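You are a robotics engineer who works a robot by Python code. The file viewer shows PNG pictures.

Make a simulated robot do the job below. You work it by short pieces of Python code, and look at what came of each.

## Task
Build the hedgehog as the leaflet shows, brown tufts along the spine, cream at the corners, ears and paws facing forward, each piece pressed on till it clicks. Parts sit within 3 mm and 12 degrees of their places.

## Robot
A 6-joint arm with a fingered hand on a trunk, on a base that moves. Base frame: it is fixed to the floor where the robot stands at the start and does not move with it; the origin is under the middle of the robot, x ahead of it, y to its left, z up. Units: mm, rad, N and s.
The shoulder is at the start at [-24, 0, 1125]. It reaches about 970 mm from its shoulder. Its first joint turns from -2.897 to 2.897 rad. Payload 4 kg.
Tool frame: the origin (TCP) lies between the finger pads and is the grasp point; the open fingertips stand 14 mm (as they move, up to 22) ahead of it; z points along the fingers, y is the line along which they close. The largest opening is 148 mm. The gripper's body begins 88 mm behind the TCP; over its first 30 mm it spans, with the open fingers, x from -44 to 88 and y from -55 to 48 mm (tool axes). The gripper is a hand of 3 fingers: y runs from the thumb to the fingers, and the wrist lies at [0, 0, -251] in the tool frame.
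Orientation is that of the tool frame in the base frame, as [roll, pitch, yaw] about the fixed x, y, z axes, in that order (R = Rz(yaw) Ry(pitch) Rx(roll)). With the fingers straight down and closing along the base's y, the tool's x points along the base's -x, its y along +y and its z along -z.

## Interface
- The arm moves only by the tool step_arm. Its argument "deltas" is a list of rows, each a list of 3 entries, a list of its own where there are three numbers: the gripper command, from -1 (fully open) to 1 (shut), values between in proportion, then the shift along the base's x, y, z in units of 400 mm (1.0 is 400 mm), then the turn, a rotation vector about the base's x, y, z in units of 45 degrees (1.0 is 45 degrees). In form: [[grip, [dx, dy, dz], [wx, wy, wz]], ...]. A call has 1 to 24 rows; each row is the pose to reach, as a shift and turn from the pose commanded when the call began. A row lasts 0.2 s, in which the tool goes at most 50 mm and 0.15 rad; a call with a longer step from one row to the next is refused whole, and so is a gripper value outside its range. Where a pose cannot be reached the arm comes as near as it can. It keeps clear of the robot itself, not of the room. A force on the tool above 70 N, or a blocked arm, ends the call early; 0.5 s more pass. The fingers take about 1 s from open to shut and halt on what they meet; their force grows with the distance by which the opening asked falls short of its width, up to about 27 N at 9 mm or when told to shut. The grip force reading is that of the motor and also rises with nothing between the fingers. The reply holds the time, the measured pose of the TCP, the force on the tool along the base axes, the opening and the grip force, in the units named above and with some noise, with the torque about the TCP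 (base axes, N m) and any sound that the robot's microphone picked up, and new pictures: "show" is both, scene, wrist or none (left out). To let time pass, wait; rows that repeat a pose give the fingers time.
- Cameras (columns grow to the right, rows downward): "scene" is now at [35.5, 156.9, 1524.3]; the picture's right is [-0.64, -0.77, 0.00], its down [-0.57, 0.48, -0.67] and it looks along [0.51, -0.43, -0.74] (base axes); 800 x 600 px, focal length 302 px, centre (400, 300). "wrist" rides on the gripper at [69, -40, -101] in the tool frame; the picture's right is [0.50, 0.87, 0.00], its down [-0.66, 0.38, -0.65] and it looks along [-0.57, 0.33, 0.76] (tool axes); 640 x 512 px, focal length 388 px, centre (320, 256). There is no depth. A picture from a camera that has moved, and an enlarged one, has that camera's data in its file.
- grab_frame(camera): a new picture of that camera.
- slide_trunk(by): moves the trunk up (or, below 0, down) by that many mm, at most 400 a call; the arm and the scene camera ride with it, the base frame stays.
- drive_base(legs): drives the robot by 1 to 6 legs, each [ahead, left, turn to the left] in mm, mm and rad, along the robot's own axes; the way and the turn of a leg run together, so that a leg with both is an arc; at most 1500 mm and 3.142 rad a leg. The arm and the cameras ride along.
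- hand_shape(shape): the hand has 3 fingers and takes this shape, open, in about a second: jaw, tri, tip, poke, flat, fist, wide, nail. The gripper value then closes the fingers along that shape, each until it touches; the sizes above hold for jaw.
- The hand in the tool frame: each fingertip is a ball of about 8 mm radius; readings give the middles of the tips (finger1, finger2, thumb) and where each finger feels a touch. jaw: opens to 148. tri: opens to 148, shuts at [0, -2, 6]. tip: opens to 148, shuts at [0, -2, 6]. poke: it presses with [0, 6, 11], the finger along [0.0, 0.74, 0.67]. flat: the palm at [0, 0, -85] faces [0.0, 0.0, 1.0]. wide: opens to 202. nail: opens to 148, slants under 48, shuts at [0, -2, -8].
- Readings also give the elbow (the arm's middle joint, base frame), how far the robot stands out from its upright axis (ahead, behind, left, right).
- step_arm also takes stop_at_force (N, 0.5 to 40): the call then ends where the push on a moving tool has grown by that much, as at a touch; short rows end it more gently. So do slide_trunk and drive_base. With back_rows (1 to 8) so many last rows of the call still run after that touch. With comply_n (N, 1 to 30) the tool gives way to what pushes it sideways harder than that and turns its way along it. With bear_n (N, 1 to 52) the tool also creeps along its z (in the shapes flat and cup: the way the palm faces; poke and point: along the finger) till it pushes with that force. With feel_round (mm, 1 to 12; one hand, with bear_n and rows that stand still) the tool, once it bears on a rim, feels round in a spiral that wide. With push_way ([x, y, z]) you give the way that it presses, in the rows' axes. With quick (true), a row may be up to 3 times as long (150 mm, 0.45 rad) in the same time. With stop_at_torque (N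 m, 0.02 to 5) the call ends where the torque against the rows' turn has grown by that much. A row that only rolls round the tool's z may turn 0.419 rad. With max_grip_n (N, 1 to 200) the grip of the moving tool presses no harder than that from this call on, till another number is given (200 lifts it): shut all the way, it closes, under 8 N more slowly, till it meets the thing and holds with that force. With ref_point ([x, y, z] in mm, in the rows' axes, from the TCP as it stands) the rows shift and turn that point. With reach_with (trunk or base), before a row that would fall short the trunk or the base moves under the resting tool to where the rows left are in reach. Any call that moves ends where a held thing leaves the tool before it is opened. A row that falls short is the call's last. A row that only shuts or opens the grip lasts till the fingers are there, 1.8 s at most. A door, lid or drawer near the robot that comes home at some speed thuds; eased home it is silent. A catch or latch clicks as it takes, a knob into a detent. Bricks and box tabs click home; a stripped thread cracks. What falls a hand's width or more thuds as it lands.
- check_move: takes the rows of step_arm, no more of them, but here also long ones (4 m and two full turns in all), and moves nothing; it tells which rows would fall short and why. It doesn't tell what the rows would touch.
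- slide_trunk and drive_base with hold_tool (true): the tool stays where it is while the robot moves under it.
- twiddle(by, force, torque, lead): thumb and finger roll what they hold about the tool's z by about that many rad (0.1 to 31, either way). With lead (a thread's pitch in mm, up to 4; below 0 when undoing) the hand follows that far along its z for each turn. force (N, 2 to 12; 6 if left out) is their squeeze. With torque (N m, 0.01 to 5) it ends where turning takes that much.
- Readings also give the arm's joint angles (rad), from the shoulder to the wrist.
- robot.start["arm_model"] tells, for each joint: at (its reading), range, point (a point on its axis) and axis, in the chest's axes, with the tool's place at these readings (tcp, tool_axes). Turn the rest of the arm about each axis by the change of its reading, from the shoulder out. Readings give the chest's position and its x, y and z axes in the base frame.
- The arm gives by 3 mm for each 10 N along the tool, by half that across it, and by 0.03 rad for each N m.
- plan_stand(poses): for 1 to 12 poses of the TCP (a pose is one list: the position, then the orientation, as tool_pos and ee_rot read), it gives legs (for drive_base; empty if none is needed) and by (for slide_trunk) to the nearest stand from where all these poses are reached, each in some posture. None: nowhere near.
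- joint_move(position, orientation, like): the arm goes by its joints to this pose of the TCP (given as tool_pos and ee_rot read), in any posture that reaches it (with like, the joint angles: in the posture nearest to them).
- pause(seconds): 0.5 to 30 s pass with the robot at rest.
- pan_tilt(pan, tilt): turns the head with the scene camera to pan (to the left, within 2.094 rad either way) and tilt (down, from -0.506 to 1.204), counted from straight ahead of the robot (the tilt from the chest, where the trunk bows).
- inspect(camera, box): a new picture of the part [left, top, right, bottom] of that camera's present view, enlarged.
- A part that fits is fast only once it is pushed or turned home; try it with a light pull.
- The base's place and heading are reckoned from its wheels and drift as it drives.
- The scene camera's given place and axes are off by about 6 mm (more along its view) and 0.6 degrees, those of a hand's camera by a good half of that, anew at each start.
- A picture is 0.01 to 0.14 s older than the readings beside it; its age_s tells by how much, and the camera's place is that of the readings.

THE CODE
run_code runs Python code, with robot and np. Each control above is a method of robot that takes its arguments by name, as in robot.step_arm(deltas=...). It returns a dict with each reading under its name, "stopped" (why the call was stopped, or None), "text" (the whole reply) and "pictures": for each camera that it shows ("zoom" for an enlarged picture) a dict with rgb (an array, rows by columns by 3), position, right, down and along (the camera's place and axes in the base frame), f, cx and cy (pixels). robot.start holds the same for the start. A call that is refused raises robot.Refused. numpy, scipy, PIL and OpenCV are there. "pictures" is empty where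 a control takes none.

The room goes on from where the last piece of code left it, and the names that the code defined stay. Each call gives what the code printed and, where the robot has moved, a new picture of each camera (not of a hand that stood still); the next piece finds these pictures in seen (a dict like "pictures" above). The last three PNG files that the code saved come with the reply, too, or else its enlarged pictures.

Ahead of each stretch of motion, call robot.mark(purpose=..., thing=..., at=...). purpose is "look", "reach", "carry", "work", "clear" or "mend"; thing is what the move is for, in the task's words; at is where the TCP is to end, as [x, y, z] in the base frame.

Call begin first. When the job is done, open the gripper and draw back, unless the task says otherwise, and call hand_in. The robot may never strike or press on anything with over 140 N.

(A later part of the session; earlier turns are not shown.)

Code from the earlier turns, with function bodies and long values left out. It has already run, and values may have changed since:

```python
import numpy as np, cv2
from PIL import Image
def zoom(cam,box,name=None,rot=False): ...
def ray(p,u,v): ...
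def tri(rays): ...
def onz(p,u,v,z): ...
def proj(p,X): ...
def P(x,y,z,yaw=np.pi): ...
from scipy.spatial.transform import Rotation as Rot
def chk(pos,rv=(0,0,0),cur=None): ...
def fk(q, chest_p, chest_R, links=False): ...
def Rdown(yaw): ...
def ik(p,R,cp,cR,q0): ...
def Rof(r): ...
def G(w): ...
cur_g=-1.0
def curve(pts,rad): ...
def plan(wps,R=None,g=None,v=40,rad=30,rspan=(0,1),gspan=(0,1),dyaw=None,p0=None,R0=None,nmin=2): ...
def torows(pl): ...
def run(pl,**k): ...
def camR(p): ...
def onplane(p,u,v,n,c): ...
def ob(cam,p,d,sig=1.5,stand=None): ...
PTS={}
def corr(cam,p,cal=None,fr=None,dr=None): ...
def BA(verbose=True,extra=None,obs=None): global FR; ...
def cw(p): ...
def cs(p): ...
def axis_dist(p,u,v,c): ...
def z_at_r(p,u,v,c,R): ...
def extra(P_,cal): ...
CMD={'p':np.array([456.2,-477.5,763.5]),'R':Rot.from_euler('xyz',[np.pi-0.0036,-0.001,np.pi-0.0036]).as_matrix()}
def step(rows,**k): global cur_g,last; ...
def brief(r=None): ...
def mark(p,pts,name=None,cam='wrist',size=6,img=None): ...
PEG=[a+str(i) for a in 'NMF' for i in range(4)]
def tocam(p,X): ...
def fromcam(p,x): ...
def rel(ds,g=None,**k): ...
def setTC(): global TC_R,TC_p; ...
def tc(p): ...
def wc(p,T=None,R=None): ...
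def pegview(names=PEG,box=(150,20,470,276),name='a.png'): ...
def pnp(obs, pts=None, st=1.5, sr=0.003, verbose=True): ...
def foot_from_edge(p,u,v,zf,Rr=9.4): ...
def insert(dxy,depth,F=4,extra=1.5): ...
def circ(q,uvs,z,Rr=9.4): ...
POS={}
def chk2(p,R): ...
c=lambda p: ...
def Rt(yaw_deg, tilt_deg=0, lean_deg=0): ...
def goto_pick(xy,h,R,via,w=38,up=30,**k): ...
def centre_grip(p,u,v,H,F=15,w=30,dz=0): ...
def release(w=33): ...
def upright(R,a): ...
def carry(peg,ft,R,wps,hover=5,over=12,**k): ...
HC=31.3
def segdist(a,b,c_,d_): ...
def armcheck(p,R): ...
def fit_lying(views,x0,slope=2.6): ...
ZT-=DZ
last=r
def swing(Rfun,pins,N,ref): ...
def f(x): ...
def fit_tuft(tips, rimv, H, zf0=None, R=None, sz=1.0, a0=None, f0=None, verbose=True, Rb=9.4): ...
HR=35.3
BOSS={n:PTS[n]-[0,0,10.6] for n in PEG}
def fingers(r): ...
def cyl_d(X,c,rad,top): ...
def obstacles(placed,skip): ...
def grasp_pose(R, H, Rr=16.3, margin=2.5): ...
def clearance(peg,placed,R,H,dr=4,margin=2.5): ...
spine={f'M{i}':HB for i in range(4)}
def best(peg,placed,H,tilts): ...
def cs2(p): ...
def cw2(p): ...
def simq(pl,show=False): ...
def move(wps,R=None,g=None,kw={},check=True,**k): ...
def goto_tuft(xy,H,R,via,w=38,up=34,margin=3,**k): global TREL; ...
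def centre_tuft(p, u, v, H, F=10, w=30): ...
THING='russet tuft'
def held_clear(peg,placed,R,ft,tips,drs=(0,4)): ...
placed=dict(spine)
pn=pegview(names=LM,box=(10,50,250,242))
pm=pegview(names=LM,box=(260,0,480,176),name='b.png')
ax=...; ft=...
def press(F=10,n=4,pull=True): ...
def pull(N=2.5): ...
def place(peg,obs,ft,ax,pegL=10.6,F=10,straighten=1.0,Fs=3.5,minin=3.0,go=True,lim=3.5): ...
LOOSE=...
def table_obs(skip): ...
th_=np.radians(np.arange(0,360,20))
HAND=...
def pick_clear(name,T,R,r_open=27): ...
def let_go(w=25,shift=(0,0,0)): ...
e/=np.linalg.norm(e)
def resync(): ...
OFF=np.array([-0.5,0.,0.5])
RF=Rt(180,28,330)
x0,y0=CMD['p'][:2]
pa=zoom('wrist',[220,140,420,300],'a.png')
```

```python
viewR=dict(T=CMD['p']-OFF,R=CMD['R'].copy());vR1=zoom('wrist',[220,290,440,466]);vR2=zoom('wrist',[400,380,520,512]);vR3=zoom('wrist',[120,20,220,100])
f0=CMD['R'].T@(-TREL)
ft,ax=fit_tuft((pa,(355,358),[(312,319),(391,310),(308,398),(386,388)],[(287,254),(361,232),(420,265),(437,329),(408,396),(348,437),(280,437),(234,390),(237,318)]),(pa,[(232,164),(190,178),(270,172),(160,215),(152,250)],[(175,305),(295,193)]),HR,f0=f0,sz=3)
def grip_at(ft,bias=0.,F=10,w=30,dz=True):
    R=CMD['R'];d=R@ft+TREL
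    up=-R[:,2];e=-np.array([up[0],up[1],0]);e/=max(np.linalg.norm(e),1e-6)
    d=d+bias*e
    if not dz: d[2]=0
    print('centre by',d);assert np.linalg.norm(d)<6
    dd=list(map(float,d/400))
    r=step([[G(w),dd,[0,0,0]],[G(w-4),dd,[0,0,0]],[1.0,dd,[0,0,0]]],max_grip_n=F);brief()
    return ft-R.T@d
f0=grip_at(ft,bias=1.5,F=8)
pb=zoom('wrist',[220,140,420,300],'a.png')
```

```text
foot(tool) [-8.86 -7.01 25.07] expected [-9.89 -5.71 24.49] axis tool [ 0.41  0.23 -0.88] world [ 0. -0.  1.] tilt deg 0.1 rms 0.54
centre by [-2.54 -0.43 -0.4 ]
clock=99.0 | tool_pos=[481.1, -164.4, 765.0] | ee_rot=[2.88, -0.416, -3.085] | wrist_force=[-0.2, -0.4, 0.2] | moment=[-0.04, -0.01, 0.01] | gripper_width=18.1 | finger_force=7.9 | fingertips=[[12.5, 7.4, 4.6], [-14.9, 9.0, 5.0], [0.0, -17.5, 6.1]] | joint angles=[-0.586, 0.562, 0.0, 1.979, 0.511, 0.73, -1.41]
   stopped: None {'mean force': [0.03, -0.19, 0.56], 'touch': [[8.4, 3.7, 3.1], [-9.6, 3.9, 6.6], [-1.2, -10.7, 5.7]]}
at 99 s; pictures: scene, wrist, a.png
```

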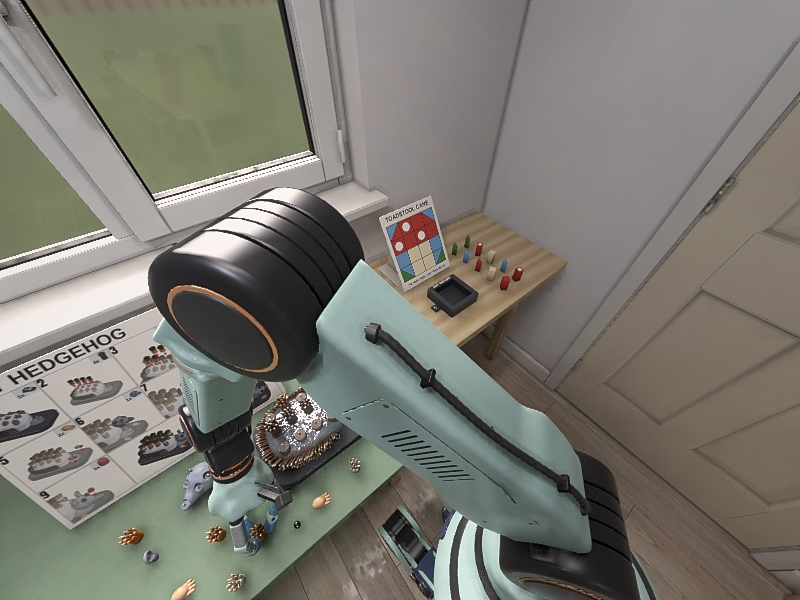

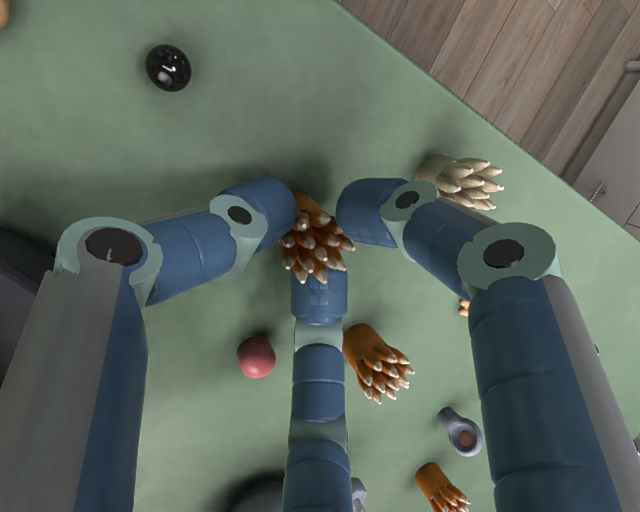

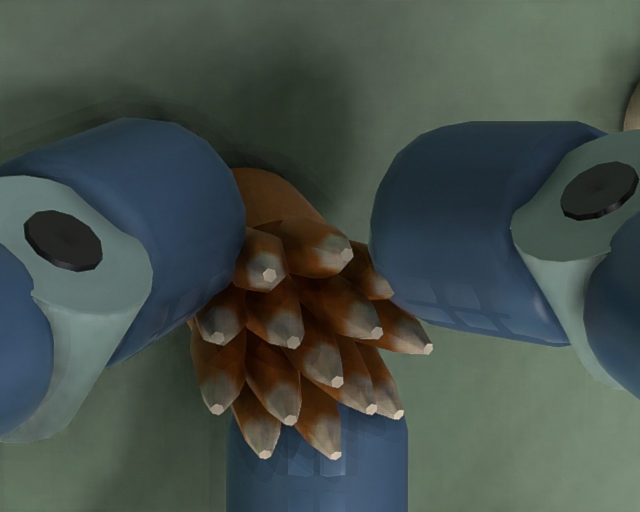

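```python
ft,ax=fit_tuft((pb,(337,381),[(293,341),(377,332),(291,419),(371,408)],[(269,274),(346,255),(429,348),(399,415),(335,454),(265,453),(217,408),(218,337)]),(pb,[(240,167),(262,169),(285,181)],[(300,196),(320,217)]),HR,f0=f0,sz=3)
def yawscan(peg,Rbase,ax,ft,yaws):
    for dy in yaws:
        R=upright(Rot.from_rotvec([0,0,np.radians(dy)]).as_matrix()@Rbase,ax)
        print(dy,'lean',round(np.degrees(np.arccos(-R[2,2])),1),'toward',round(np.degrees(np.arctan2(-R[1,2],-R[0,2]))%360),held_clear(peg,placed,R,ft,last['fingertips']))
yawscan('F2',CMD['R'],ax,ft,(-26,-22,-18,-14,-10))
```

```text
foot(tool) [-8.18 -6.32 24.31] expected [-11.04  -6.37  23.79] axis tool [ 0.34  0.19 -0.92] world [ 0.07 -0.05  1.  ] tilt deg 5.2 rms 0.39
-26 lean 22.8 toward 305 ([(0.7, 'F1'), (-0.7, 'F1')], array([27.75, 18.37, 17.49]))
-22 lean 22.8 toward 309 ([(1.9, 'F1'), (0.8, 'F1')], array([27.75, 18.37, 17.49]))
-18 lean 22.8 toward 313 ([(3.0, 'F1'), (2.0, 'M1')], array([27.75, 18.37, 17.49]))
-14 lean 22.8 toward 317 ([(4.3, 'F1'), (1.9, 'M1')], array([27.75, 18.37, 17.49]))
-10 lean 22.8 toward 321 ([(2.9, 'M2'), (2.1, 'M1')], array([27.75, 18.37, 17.49]))
at 99 s; pictures: none, as the robot has not moved
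```

```python
RP=upright(Rot.from_rotvec([0,0,np.radians(-15)]).as_matrix()@CMD['R'],ax);x0,y0=CMD['p'][:2]
OFF=np.array([-1.2,0.,0.8])
r=carry('F2',ft,RP,[[x0,y0,910]],over=42,rad=[70,22],rspan=(0.1,0.8),v=40);resync()
LM=[n for n in PEG if n not in placed]+[n+'t' for n in spine]
pn=pegview(names=LM,box=(60,20,300,212));pm=pegview(names=LM,box=(280,0,520,192),name='b.png');pc=zoom('wrist',[220,140,420,300],'c.png')
```

```text
rows 14 max err 0.0 min|q6| 0.74 q4 max 2.0 q7 -1.4 -1.15 max step 0.08 end [-0.15  0.37  0.    1.83  0.33  1.03 -1.36]
clock=102.2 | tool_pos=[623.1, -337.6, 867.4] | ee_rot=[2.938, -0.344, 2.913] | wrist_force=[0.7, -0.3, -0.8] | moment=[0.0, 0.0, 0.0] | gripper_width=17.9 | finger_force=7.9 | fingertips=[[11.7, 6.7, 5.3], [-15.1, 7.8, 4.6], [-0.2, -15.9, 5.6]] | joint angles=[-0.154, 0.37, 0.0, 1.824, 0.339, 1.028, -1.363]
   stopped: None {'touch': [[7.9, 3.7, 3.4], [-10.2, 3.5, 6.4], [-0.8, -10.1, 5.8]]}
err [2.01 0.78 1.06] [ 3.71 -3.54 -1.11]
at 102 s; pictures: scene, wrist, a.png, b.png, c.png
```

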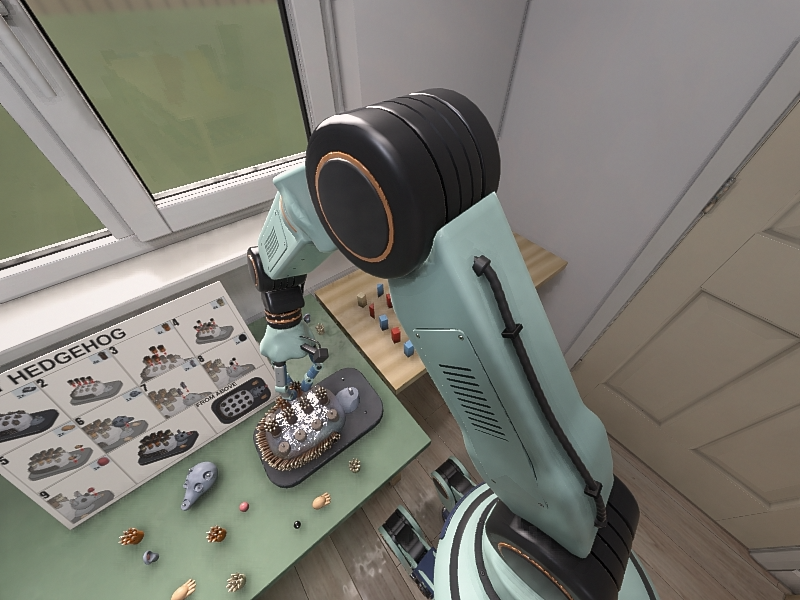

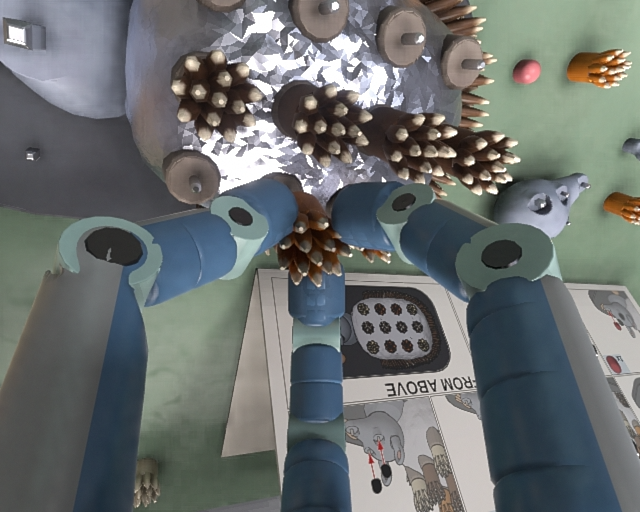

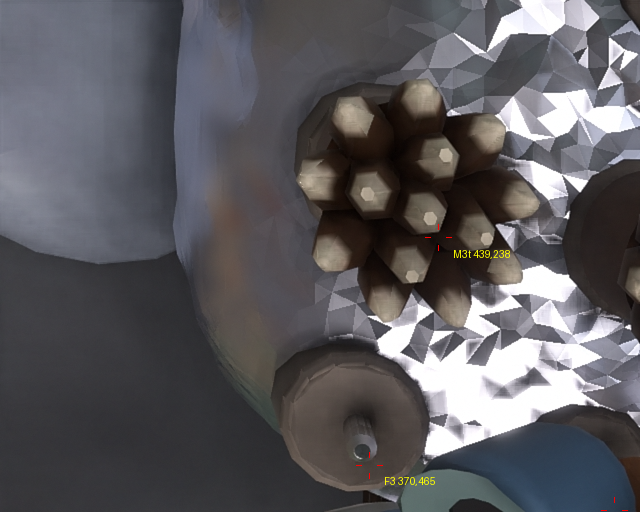

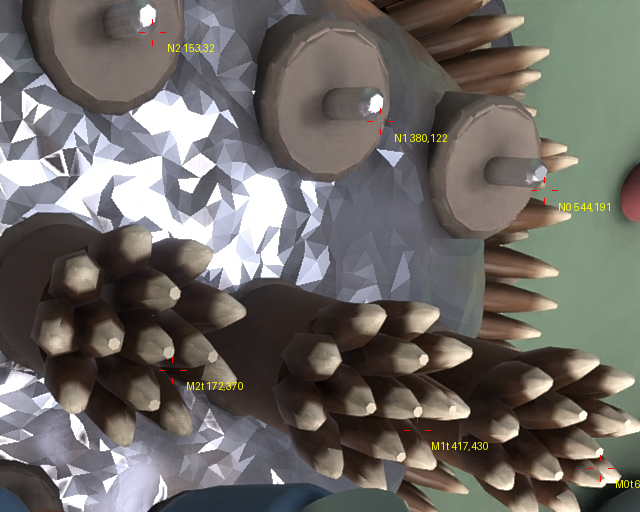

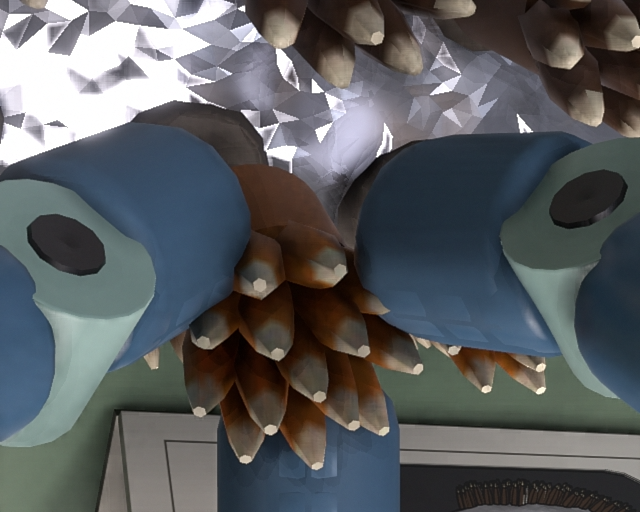

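```python
ft,ax=fit_tuft((pc,(319,396),[(277,353),(363,350),(270,429),(353,425)],[(259,285),(339,270),(417,368),(383,430),(317,464),(245,459),(199,410),(203,343)]),(pc,[(240,164),(262,165),(290,175)],[(308,192),(328,220)]),HR,a0=ax,f0=ft,sz=1.5)
yawscan('F2',CMD['R'],ax,ft,(0,))
obs=[(pn,{'M3t':(430,218),'F3':(362,451)}),(pm,{'N2':(147,16),'N1':(376,104),'N0':(541,174),'M2t':(169,353),'M1t':(417,411)})]
h=place('F2',obs,ft,ax,straighten=0.8)
pc=zoom('wrist',[200,120,440,312],'c.png')
```

```text
foot(tool) [-7.11 -5.76 24.28] expected [-8.18 -6.32 24.31] axis tool [ 0.26  0.14 -0.95] world [ 0.06 -0.07  1.  ] tilt deg 5.4 rms 0.45
0 lean 17.4 toward 317 ([(1.6, 'M1'), (-1.9, 'M1')], array([24.83, 18.57, 18.24]))
pnp dT [1.79 0.78 0.08] dR [ 3.31  2.07 -3.19] res px [ 1.02 -0.35  1.83  2.01 -0.31 -2.99  0.47  0.1   0.37  0.99 -1.17 -1.09 -2.    2.14]
to peg [-0.93 -1.62 -5.58] OFF now [-2.99 -0.78  0.72]
clock=104.3 | tool_pos=[619.6, -338.4, 850.7] | ee_rot=[2.984, -0.28, 2.897] | wrist_force=[1.0, -0.2, 1.5] | moment=[-0.02, 0.02, -0.02] | gripper_width=19.3 | finger_force=7.2 | fingertips=[[12.8, 7.3, 5.9], [-15.1, 7.8, 4.6], [0.7, -16.3, 5.1]] | joint angles=[-0.185, 0.365, 0.0, 1.876, 0.283, 0.925, -1.309]
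   stopped: None {'touch': [[7.1, 4.3, 1.8], [-9.8, 5.7, 5.5], [-1.8, -11.2, 5.1]], 'heard': 'snap'}
went 16.7 of 16.2
pull [0.68, 0.29, -1.73] [0.2, 0.8, -1.8] [619.0, -338.5, 850.4] None 17.6 None
at 106 s; pictures: scene, wrist, c.png
```

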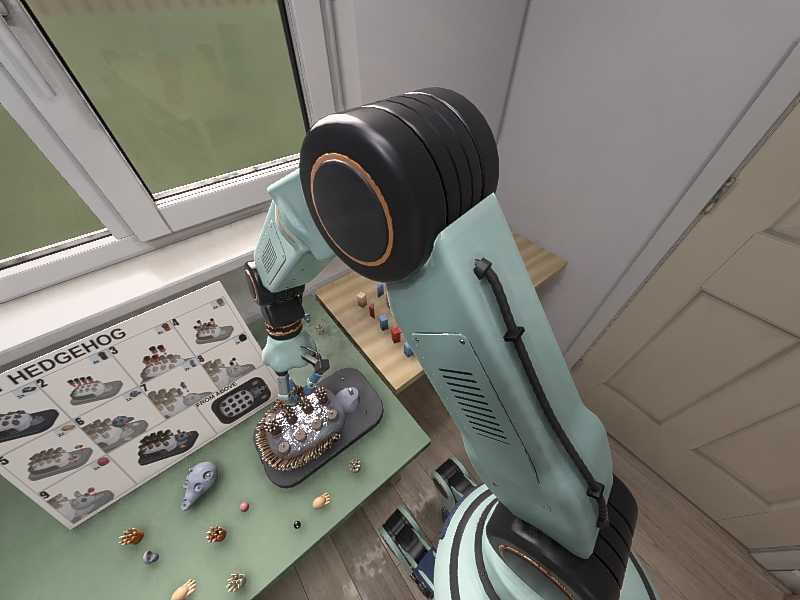

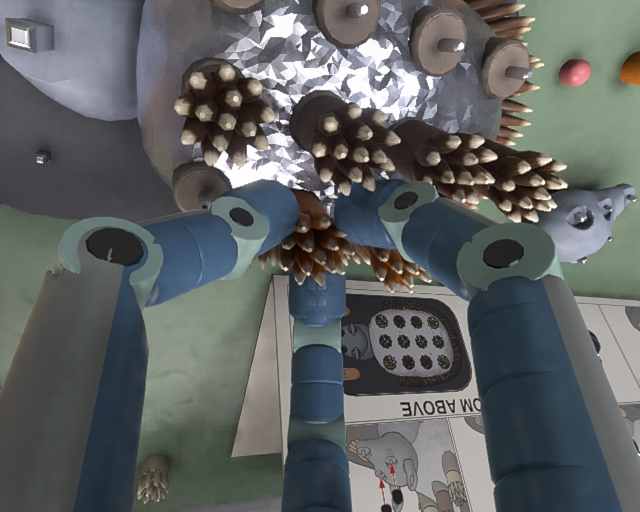

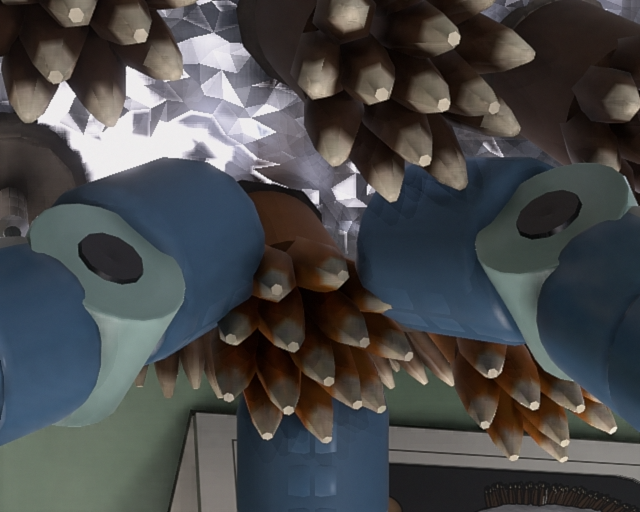

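```python
placed['F2']=HR;LOOSE.pop('r2')
q=wc(vR1,viewR['T'],viewR['R']);print(vR1['rgb'].shape);Image.fromarray(vR1['rgb']).save('b.png')
for dy in (-30,-15,0,15,30):
    R=Rt(102.5+dy,26,132.5+dy);T_,r_,hs=grasp_pose(R,HR,margin=0.5);print(dy,pick_clear('r3',np.r_[POS['r3'],ZT]+T_,R),hs)
e=CMD['R']@np.array([.866,.5,0]);e[2]=0;e/=np.linalg.norm(e)
let_go(25,-1.8*e+[0,0,1.0]);resync()
```

```text
(512, 640, 3)
-30 ([(19.2, 'nose'), (20.1, 'snout'), (24.2, 'cD')], np.float64(7.6)) [19.14 30.4  19.14]
-15 ([(13.8, 'cD'), (20.0, 'nose'), (27.3, 'ear1')], np.float64(7.6)) [19.14 30.4  19.14]
0 ([(9.0, 'cD'), (22.9, 'nose'), (29.4, 'paw2')], np.float64(7.6)) [19.14 30.4  19.14]
15 ([(13.0, 'cD'), (20.2, 'paw2'), (27.5, 'nose')], np.float64(7.6)) [19.14 30.4  19.14]
30 ([(14.7, 'paw2'), (24.1, 'cD'), (27.8, 'nose')], np.float64(7.6)) [19.14 30.4  19.14]
clock=106.9 | tool_pos=[620.2, -339.3, 852.9] | ee_rot=[2.984, -0.28, 2.897] | wrist_force=[0.6, 0.0, -0.2] | moment=[0.01, 0.0, 0.0] | gripper_width=25.6 | finger_force=0.1 | fingertips=[[16.9, 9.8, 6.0], [-17.4, 10.1, 5.9], [0.3, -20.1, 5.8]] | joint angles=[-0.183, 0.361, 0.0, 1.873, 0.283, 0.932, -1.309]
err [0.15 0.5  0.98] [ 3.3  -2.24 -2.63]
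at 107 s; pictures: scene, wrist, b.png
```

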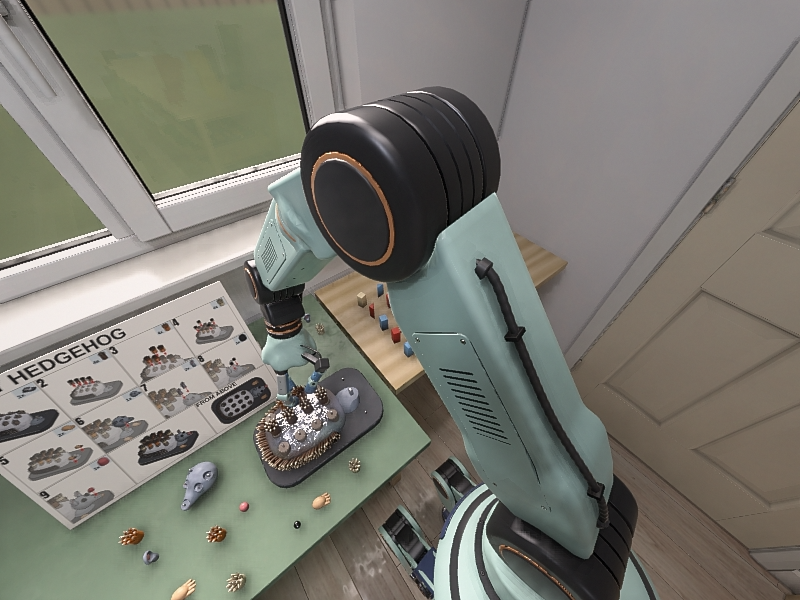

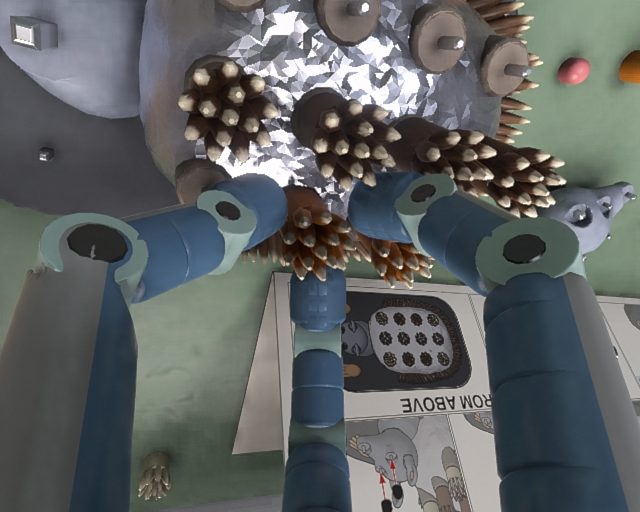

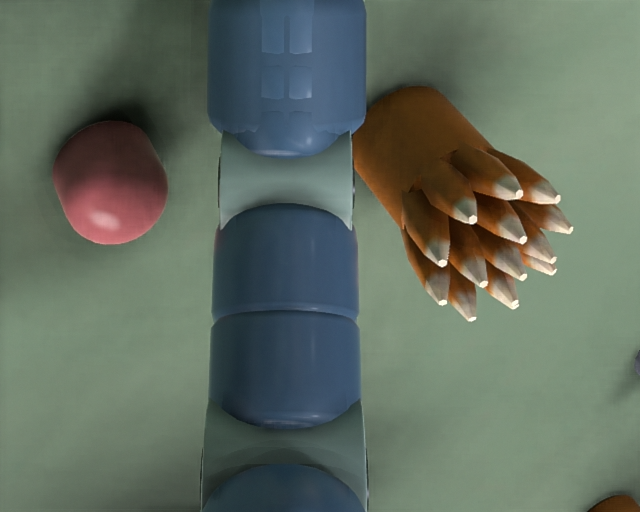

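```python
CMD['p'][2]+=0.6
OFF=np.array([-1.5,-0.3,0.3])
RN=Rt(102.5,26,132.5);x0,y0=CMD['p'][:2]
r=goto_tuft(POS['r3'],HR,RN,[[x0,y0,908],[560,-190,900]],margin=0.5,rad=[20,50,45],rspan=(0.12,0.85),gspan=(0.3,0.7));resync()
pa=zoom('wrist',[220,140,420,300],'a.png')
```

```text
rows 18 max err 0.0 min|q6| 0.82 q4 max 1.95 q7 -1.31 1.45 max step 0.32 end [-1.06  0.72  0.    1.75 -0.78  0.92  1.45]
clock=110.9 | tool_pos=[524.3, -104.8, 762.7] | ee_rot=[2.901, 0.392, 1.741] | wrist_force=[-0.8, 0.0, -0.1] | moment=[0.01, 0.01, 0.01] | gripper_width=38.3 | finger_force=0.0 | fingertips=[[22.8, 13.3, 6.2], [-22.3, 13.2, 6.1], [0.0, -26.9, 6.0]] | joint angles=[-1.063, 0.717, 0.0, 1.749, -0.78, 0.92, 1.443]
err [ 0.45  1.06 -0.81] [-2.34 -1.71 -0.04]
at 111 s; pictures: scene, wrist, a.png
```

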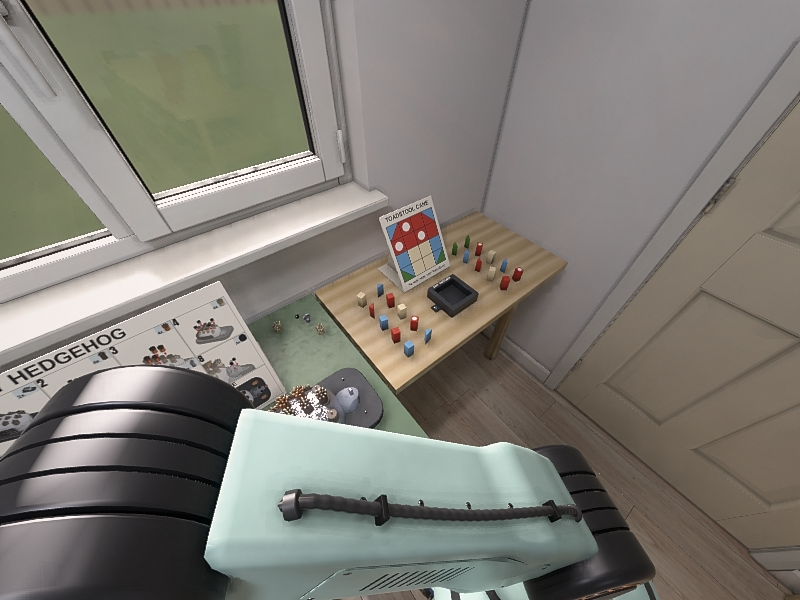

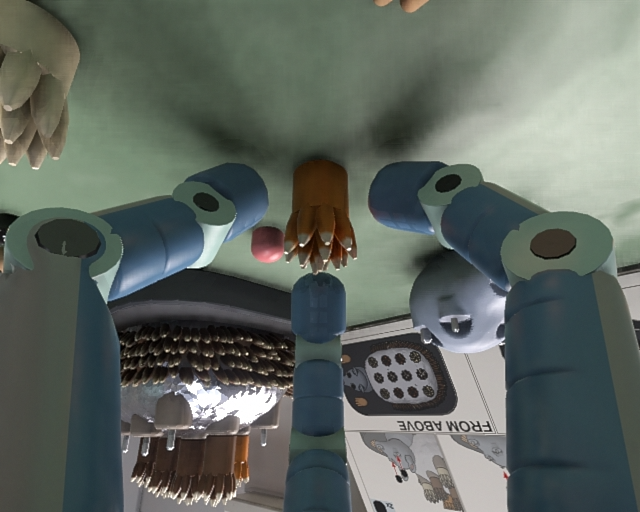

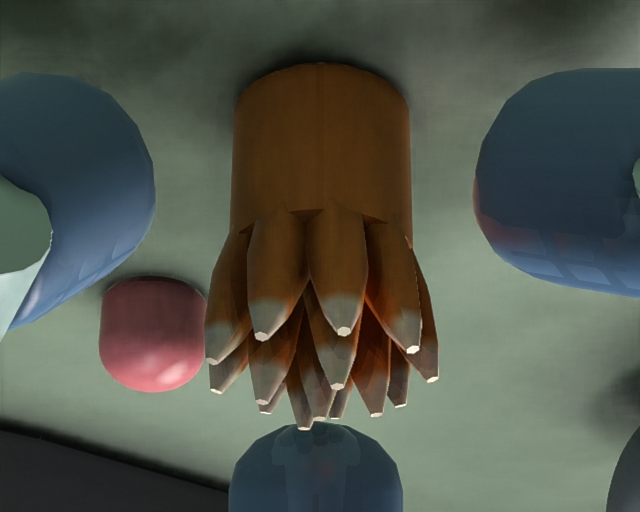

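```python
viewS=dict(T=CMD['p']-OFF,R=CMD['R'].copy());vS1=zoom('wrist',[385,240,535,360],'b.png');vS2=zoom('wrist',[230,205,310,269]);vS3=zoom('wrist',[100,300,300,512])
f0=CMD['R'].T@(-TREL)
ft,ax=fit_tuft((pa,(320,418),[(338,387),(262,402),(377,414),(305,428)],[(261,336),(344,331),(413,349),(433,379),(401,405),(335,418),(265,412),(217,391),(213,361)]),(pa,[(320,62),(280,68),(365,70),(245,89),(400,91)],[(233,130),(231,210),(411,130),(412,210)]),HR,f0=f0,sz=1.5)
f0=grip_at(ft,bias=1.5,F=5)
pb=zoom('wrist',[220,140,420,300],'a.png')
```

```text
foot(tool) [11.55 -6.02 24.37] expected [ 9.4  -5.43 25.48] axis tool [-0.38  0.22 -0.9 ] world [ 0. -0.  1.] tilt deg 0.2 rms 0.46
centre by [-0.21  1.06  0.05]
clock=112.6 | tool_pos=[524.0, -105.2, 764.1] | ee_rot=[2.903, 0.391, 1.741] | wrist_force=[0.1, -0.5, 0.2] | moment=[0.0, 0.02, 0.02] | gripper_width=17.9 | finger_force=0.0 | fingertips=[[18.3, 11.2, 6.5], [-17.5, 10.1, 6.2], [0.1, -13.4, 6.1]] | joint angles=[-1.065, 0.719, 0.0, 1.745, -0.778, 0.922, 1.443]
   stopped: None {'mean force': [-0.07, -0.05, 0.22], 'touch': [None, None, [1.1, -5.8, 8.1]]}
at 113 s; pictures: scene, wrist, b.png, a.png
```

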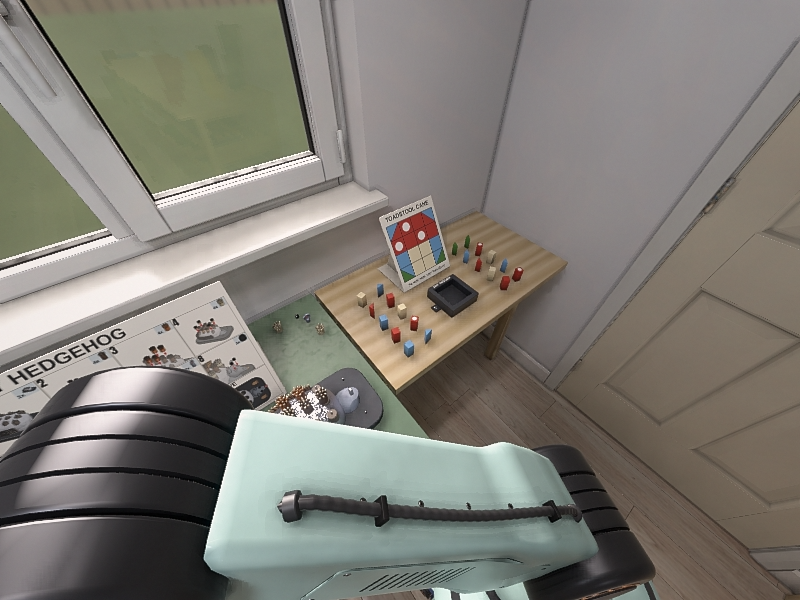

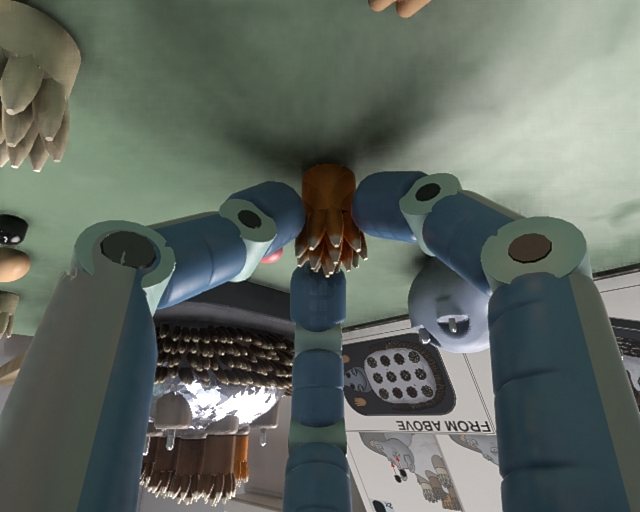

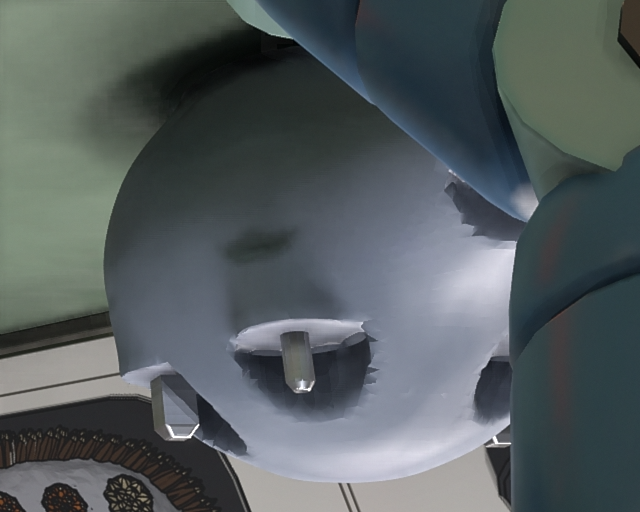

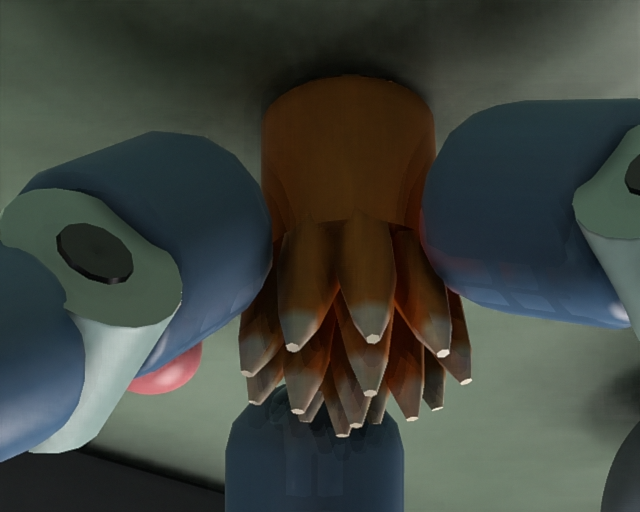

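```python
r=rel([[0,0,0]]*3,g=1.0);brief()
pb=zoom('wrist',[220,140,420,300],'a.png')
```

```text
clock=113.7 | tool_pos=[524.0, -105.2, 764.1] | ee_rot=[2.903, 0.391, 1.741] | wrist_force=[0.4, 0.3, 0.0] | moment=[0.01, -0.02, -0.01] | gripper_width=14.5 | finger_force=4.0 | fingertips=[[17.5, 10.2, 6.1], [-15.7, 8.9, 5.0], [0.9, -9.4, 5.9]] | joint angles=[-1.065, 0.719, 0.0, 1.745, -0.778, 0.922, 1.443]
   stopped: None {'mean force': [0.16, 0.03, 0.08], 'touch': [[11.7, 7.7, 7.1], [-8.8, 8.3, 2.9], [1.1, -4.1, 6.9]]}
at 114 s; pictures: scene, wrist, a.png
```

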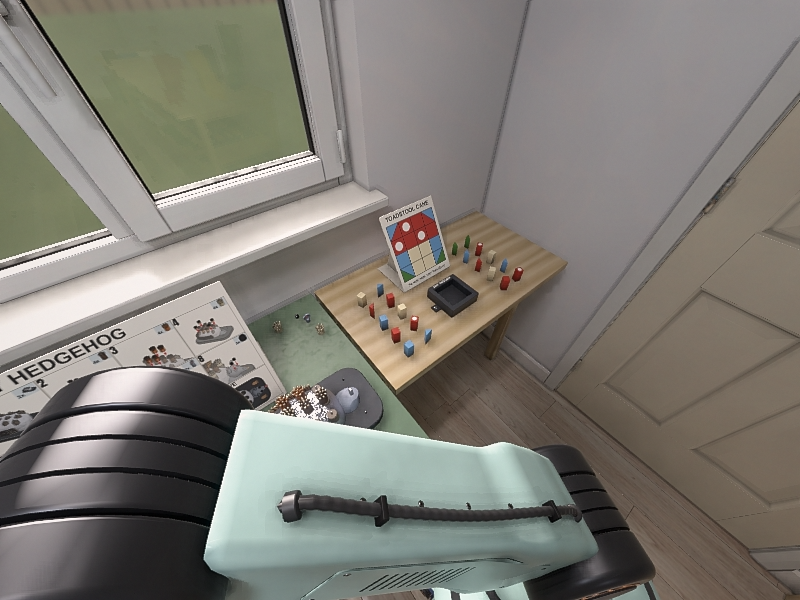

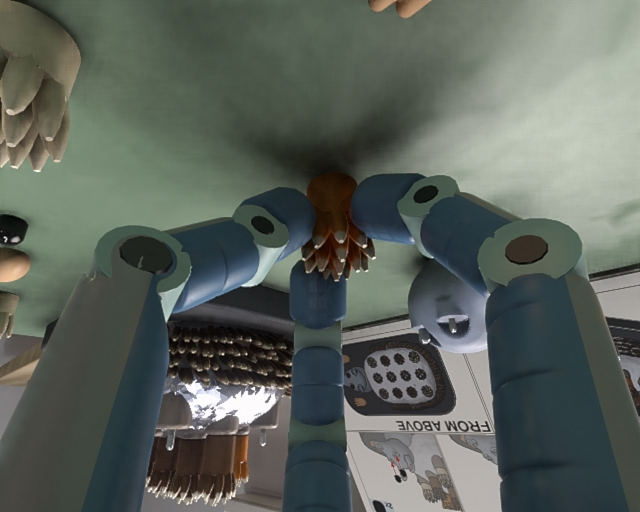

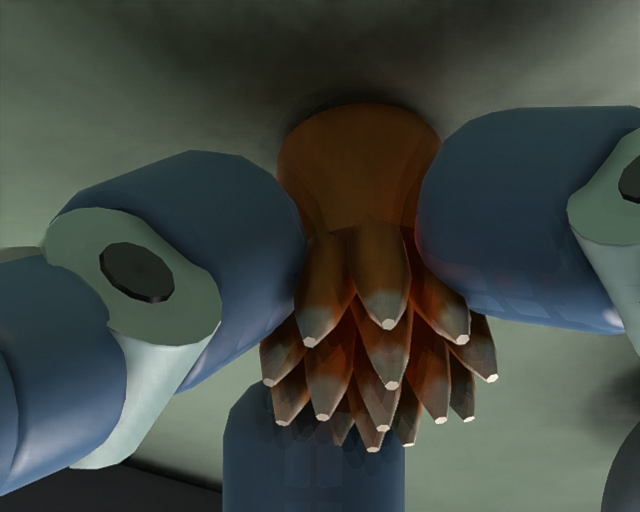

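```python
ft,ax=fit_tuft((pb,(383,428),[(392,385),(322,417),(441,420),(373,449)],[(310,342),(389,324),(462,339),(492,378),(469,418),(409,445),(283,423),(269,382)]),(pb,[(365,102),(325,109),(405,109),(290,134),(432,131)],[(279,175)]),HR,f0=f0,sz=2)
yawscan('N2',CMD['R'],ax,ft,(-10,0,10))
for t in last['touch']:
    v=np.array(t)-ft;h=v@ax;rad=v-h*ax;print('h',round(h,1),'r',round(np.linalg.norm(rad),1),'ang',round(np.degrees(np.arctan2(rad[1],rad[0]))))
```

```text
foot(tool) [ 7.61  1.28 26.02] expected [10.57 -6.1  24.82] axis tool [-0.2   0.17 -0.97] world [-0.1   0.18  0.98] tilt deg 11.5 rms 0.51
-10 lean 15.0 toward 133 ([(5.2, 'M1'), (4.5, 'M3')], array([18.8 , 26.18, 18.95]))
0 lean 15.0 toward 143 ([(2.6, 'M3'), (1.4, 'M3')], array([18.8 , 26.18, 18.95]))
10 lean 15.0 toward 153 ([(1.0, 'M3'), (-0.3, 'M3')], array([18.8 , 26.18, 18.95]))
h 18.6 r 8.5 ang 23
h 26.7 r 11.7 ang 167
h 18.8 r 9.1 ang -108
at 114 s; pictures: none, as the robot has not moved
```

```python
RP=upright(Rot.from_rotvec([0,0,np.radians(-10)]).as_matrix()@CMD['R'],ax);x0,y0=CMD['p'][:2]
OFF=np.array([-2.,-0.3,0.6])
r=carry('N2',ft,RP,[[x0,y0,885],[528,-300,890]],over=20,rad=[70,30,14],rspan=(0.1,0.7),v=40);resync()
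LM=[n for n in PEG if n not in placed]+[n+'t' for n in spine]
pn=pegview(names=LM,box=(90,40,330,232));pm=pegview(names=LM,box=(300,40,540,232),name='b.png');pc=zoom('wrist',[230,150,430,310],'c.png')
```

```text
rows 13 max err 0.0 min|q6| 0.64 q4 max 2.3 q7 1.05 1.44 max step 0.1 end [-0.59  0.1   0.    2.3  -0.64  0.64  1.08]
clock=116.8 | tool_pos=[544.4, -339.8, 867.2] | ee_rot=[2.967, 0.202, 1.586] | wrist_force=[-0.3, -0.3, 0.7] | moment=[-0.01, 0.02, -0.01] | gripper_width=15.7 | finger_force=4.5 | fingertips=[[16.8, 9.3, 4.3], [-14.9, 8.3, 4.5], [-0.3, -10.3, 4.7]] | joint angles=[-0.593, 0.103, 0.0, 2.302, -0.644, 0.642, 1.087]
   stopped: None {'touch': [[12.5, 8.5, 6.3], [-8.9, 7.2, 2.9], [2.3, -4.4, 5.8]]}
err [-0.75 -0.44  0.92] [-3.82 -1.35  0.04]
at 117 s; pictures: scene, wrist, a.png, b.png, c.png
```

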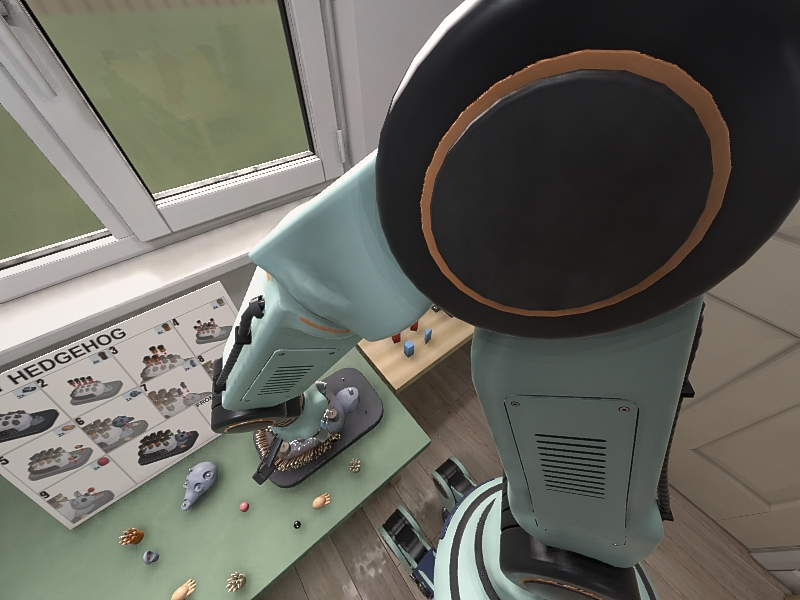

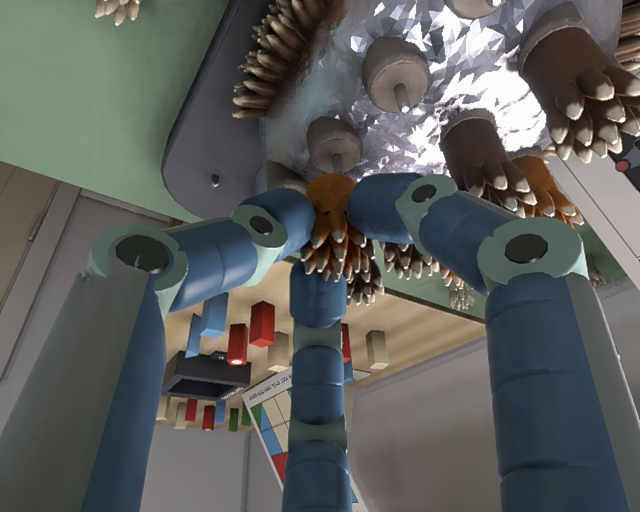

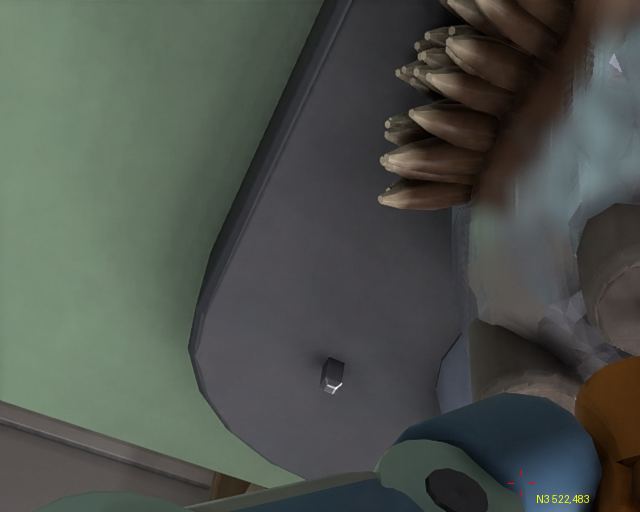

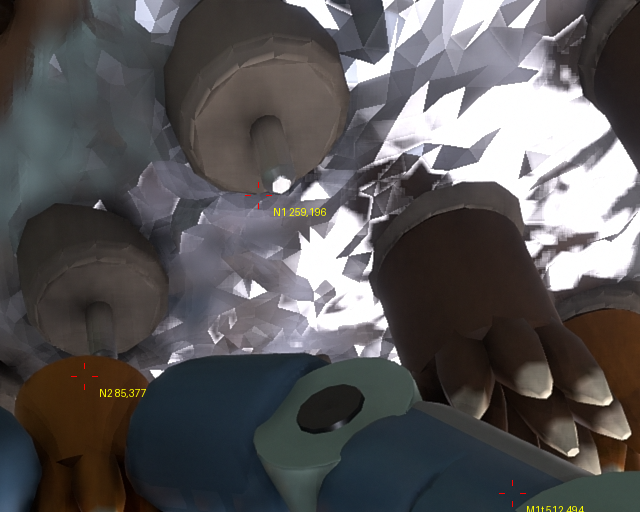

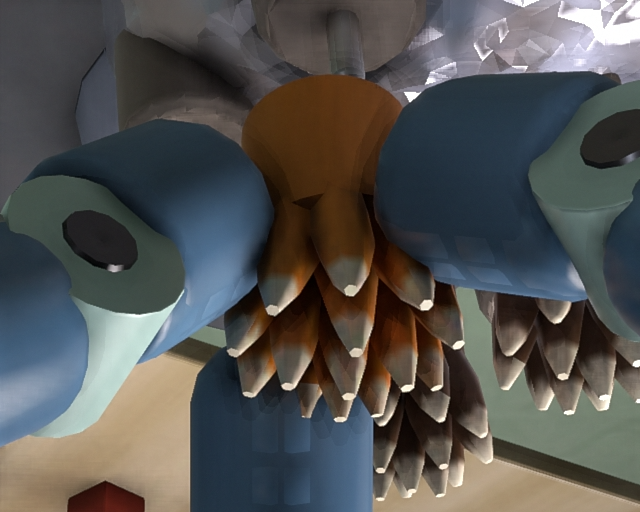

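```python
pk=pegview(names=LM,box=(440,0,640,170),name='a.png')
ft,ax=fit_tuft((pc,(350,396),[(357,352),(288,386),(407,387),(341,418)],[(273,310),(351,290),(427,305),(458,344),(437,387),(377,415),(250,392),(234,352)]),(pc,[(325,74),(285,82),(368,81),(255,107),(398,102)],[(244,150)]),HR,a0=ax,f0=ft,sz=1.5)
```

```text
foot(tool) [ 6.95  1.29 26.01] expected [ 7.61  1.28 26.02] axis tool [-0.18  0.16 -0.97] world [-0.01  0.02  1.  ] tilt deg 1.3 rms 0.46
at 117 s; pictures: a.png
```

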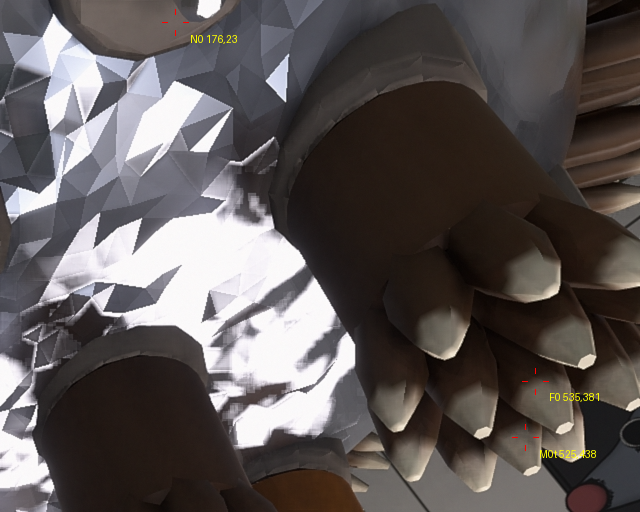

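```python
for n_ in PEG: PTS[n_+'b']=BOSS[n_]
obs=[(pn,{'PN':(332,387)}),(pm,{'N1':(281,185),'N2b':(100,311),'N1b':(267,129)}),(pk,{'M0t':(564,428),'N0':(208,6)})]
h=place('N2',obs,ft,ax,straighten=0.7,lim=4.5)
pc=zoom('wrist',[200,120,440,312],'c.png')
```

```text
pnp dT [-1.37 -2.11  0.56] dR [-11.87  -0.23  -1.84] res px [ 0.41  1.27  0.65 -0.99 -2.23  2.64  0.66  1.24 -2.45 -0.7   2.6  -1.42]
to peg [ 1.34  3.08 -5.68] OFF now [-0.63  1.81  0.04]
clock=119.1 | tool_pos=[546.5, -335.9, 852.2] | ee_rot=[2.968, 0.178, 1.587] | wrist_force=[-1.4, 0.1, 1.0] | moment=[-0.02, 0.04, 0.04] | gripper_width=15.1 | finger_force=4.5 | fingertips=[[16.8, 9.3, 4.3], [-15.0, 9.2, 4.9], [0.0, -10.0, 6.1]] | joint angles=[-0.578, 0.136, 0.0, 2.309, -0.656, 0.585, 1.101]
   stopped: stopped in row 8: the force on the tool changed by as much as was asked; the commanded pose now lies on the row's line, as far along as the tool got {'touch': [[11.0, 7.4, 6.0], [-8.4, 8.9, 3.2], [1.5, -4.0, 6.1]], 'stopped in row 8': "the force on the tool changed by as much as was asked; the commanded pose now lies on the row's line, as far along as the tool got"}
went 15.0 of 16.3
clock=120.0 | tool_pos=[547.3, -336.5, 848.4] | ee_rot=[2.968, 0.178, 1.587] | wrist_force=[-3.7, -0.4, 6.6] | moment=[-0.03, 0.02, 0.03] | gripper_width=15.1 | finger_force=4.8 | fingertips=[[16.0, 9.6, 4.9], [-15.0, 9.2, 4.9], [0.7, -9.8, 5.4]] | joint angles=[-0.578, 0.143, 0.0, 2.309, -0.665, 0.576, 1.11]
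   stopped: None {'mean force': [-2.5, 0.82, 4.52], 'touch': [[11.0, 8.0, 6.1], [-9.8, 7.8, 3.0], [0.6, -3.9, 6.4]], 'heard': 'snap'}
pull [-3.05, 0.88, 0.71] [-2.8, -0.1, 1.2] [546.8, -336.6, 849.1] None 14.9 None
at 121 s; pictures: scene, wrist, c.png
```

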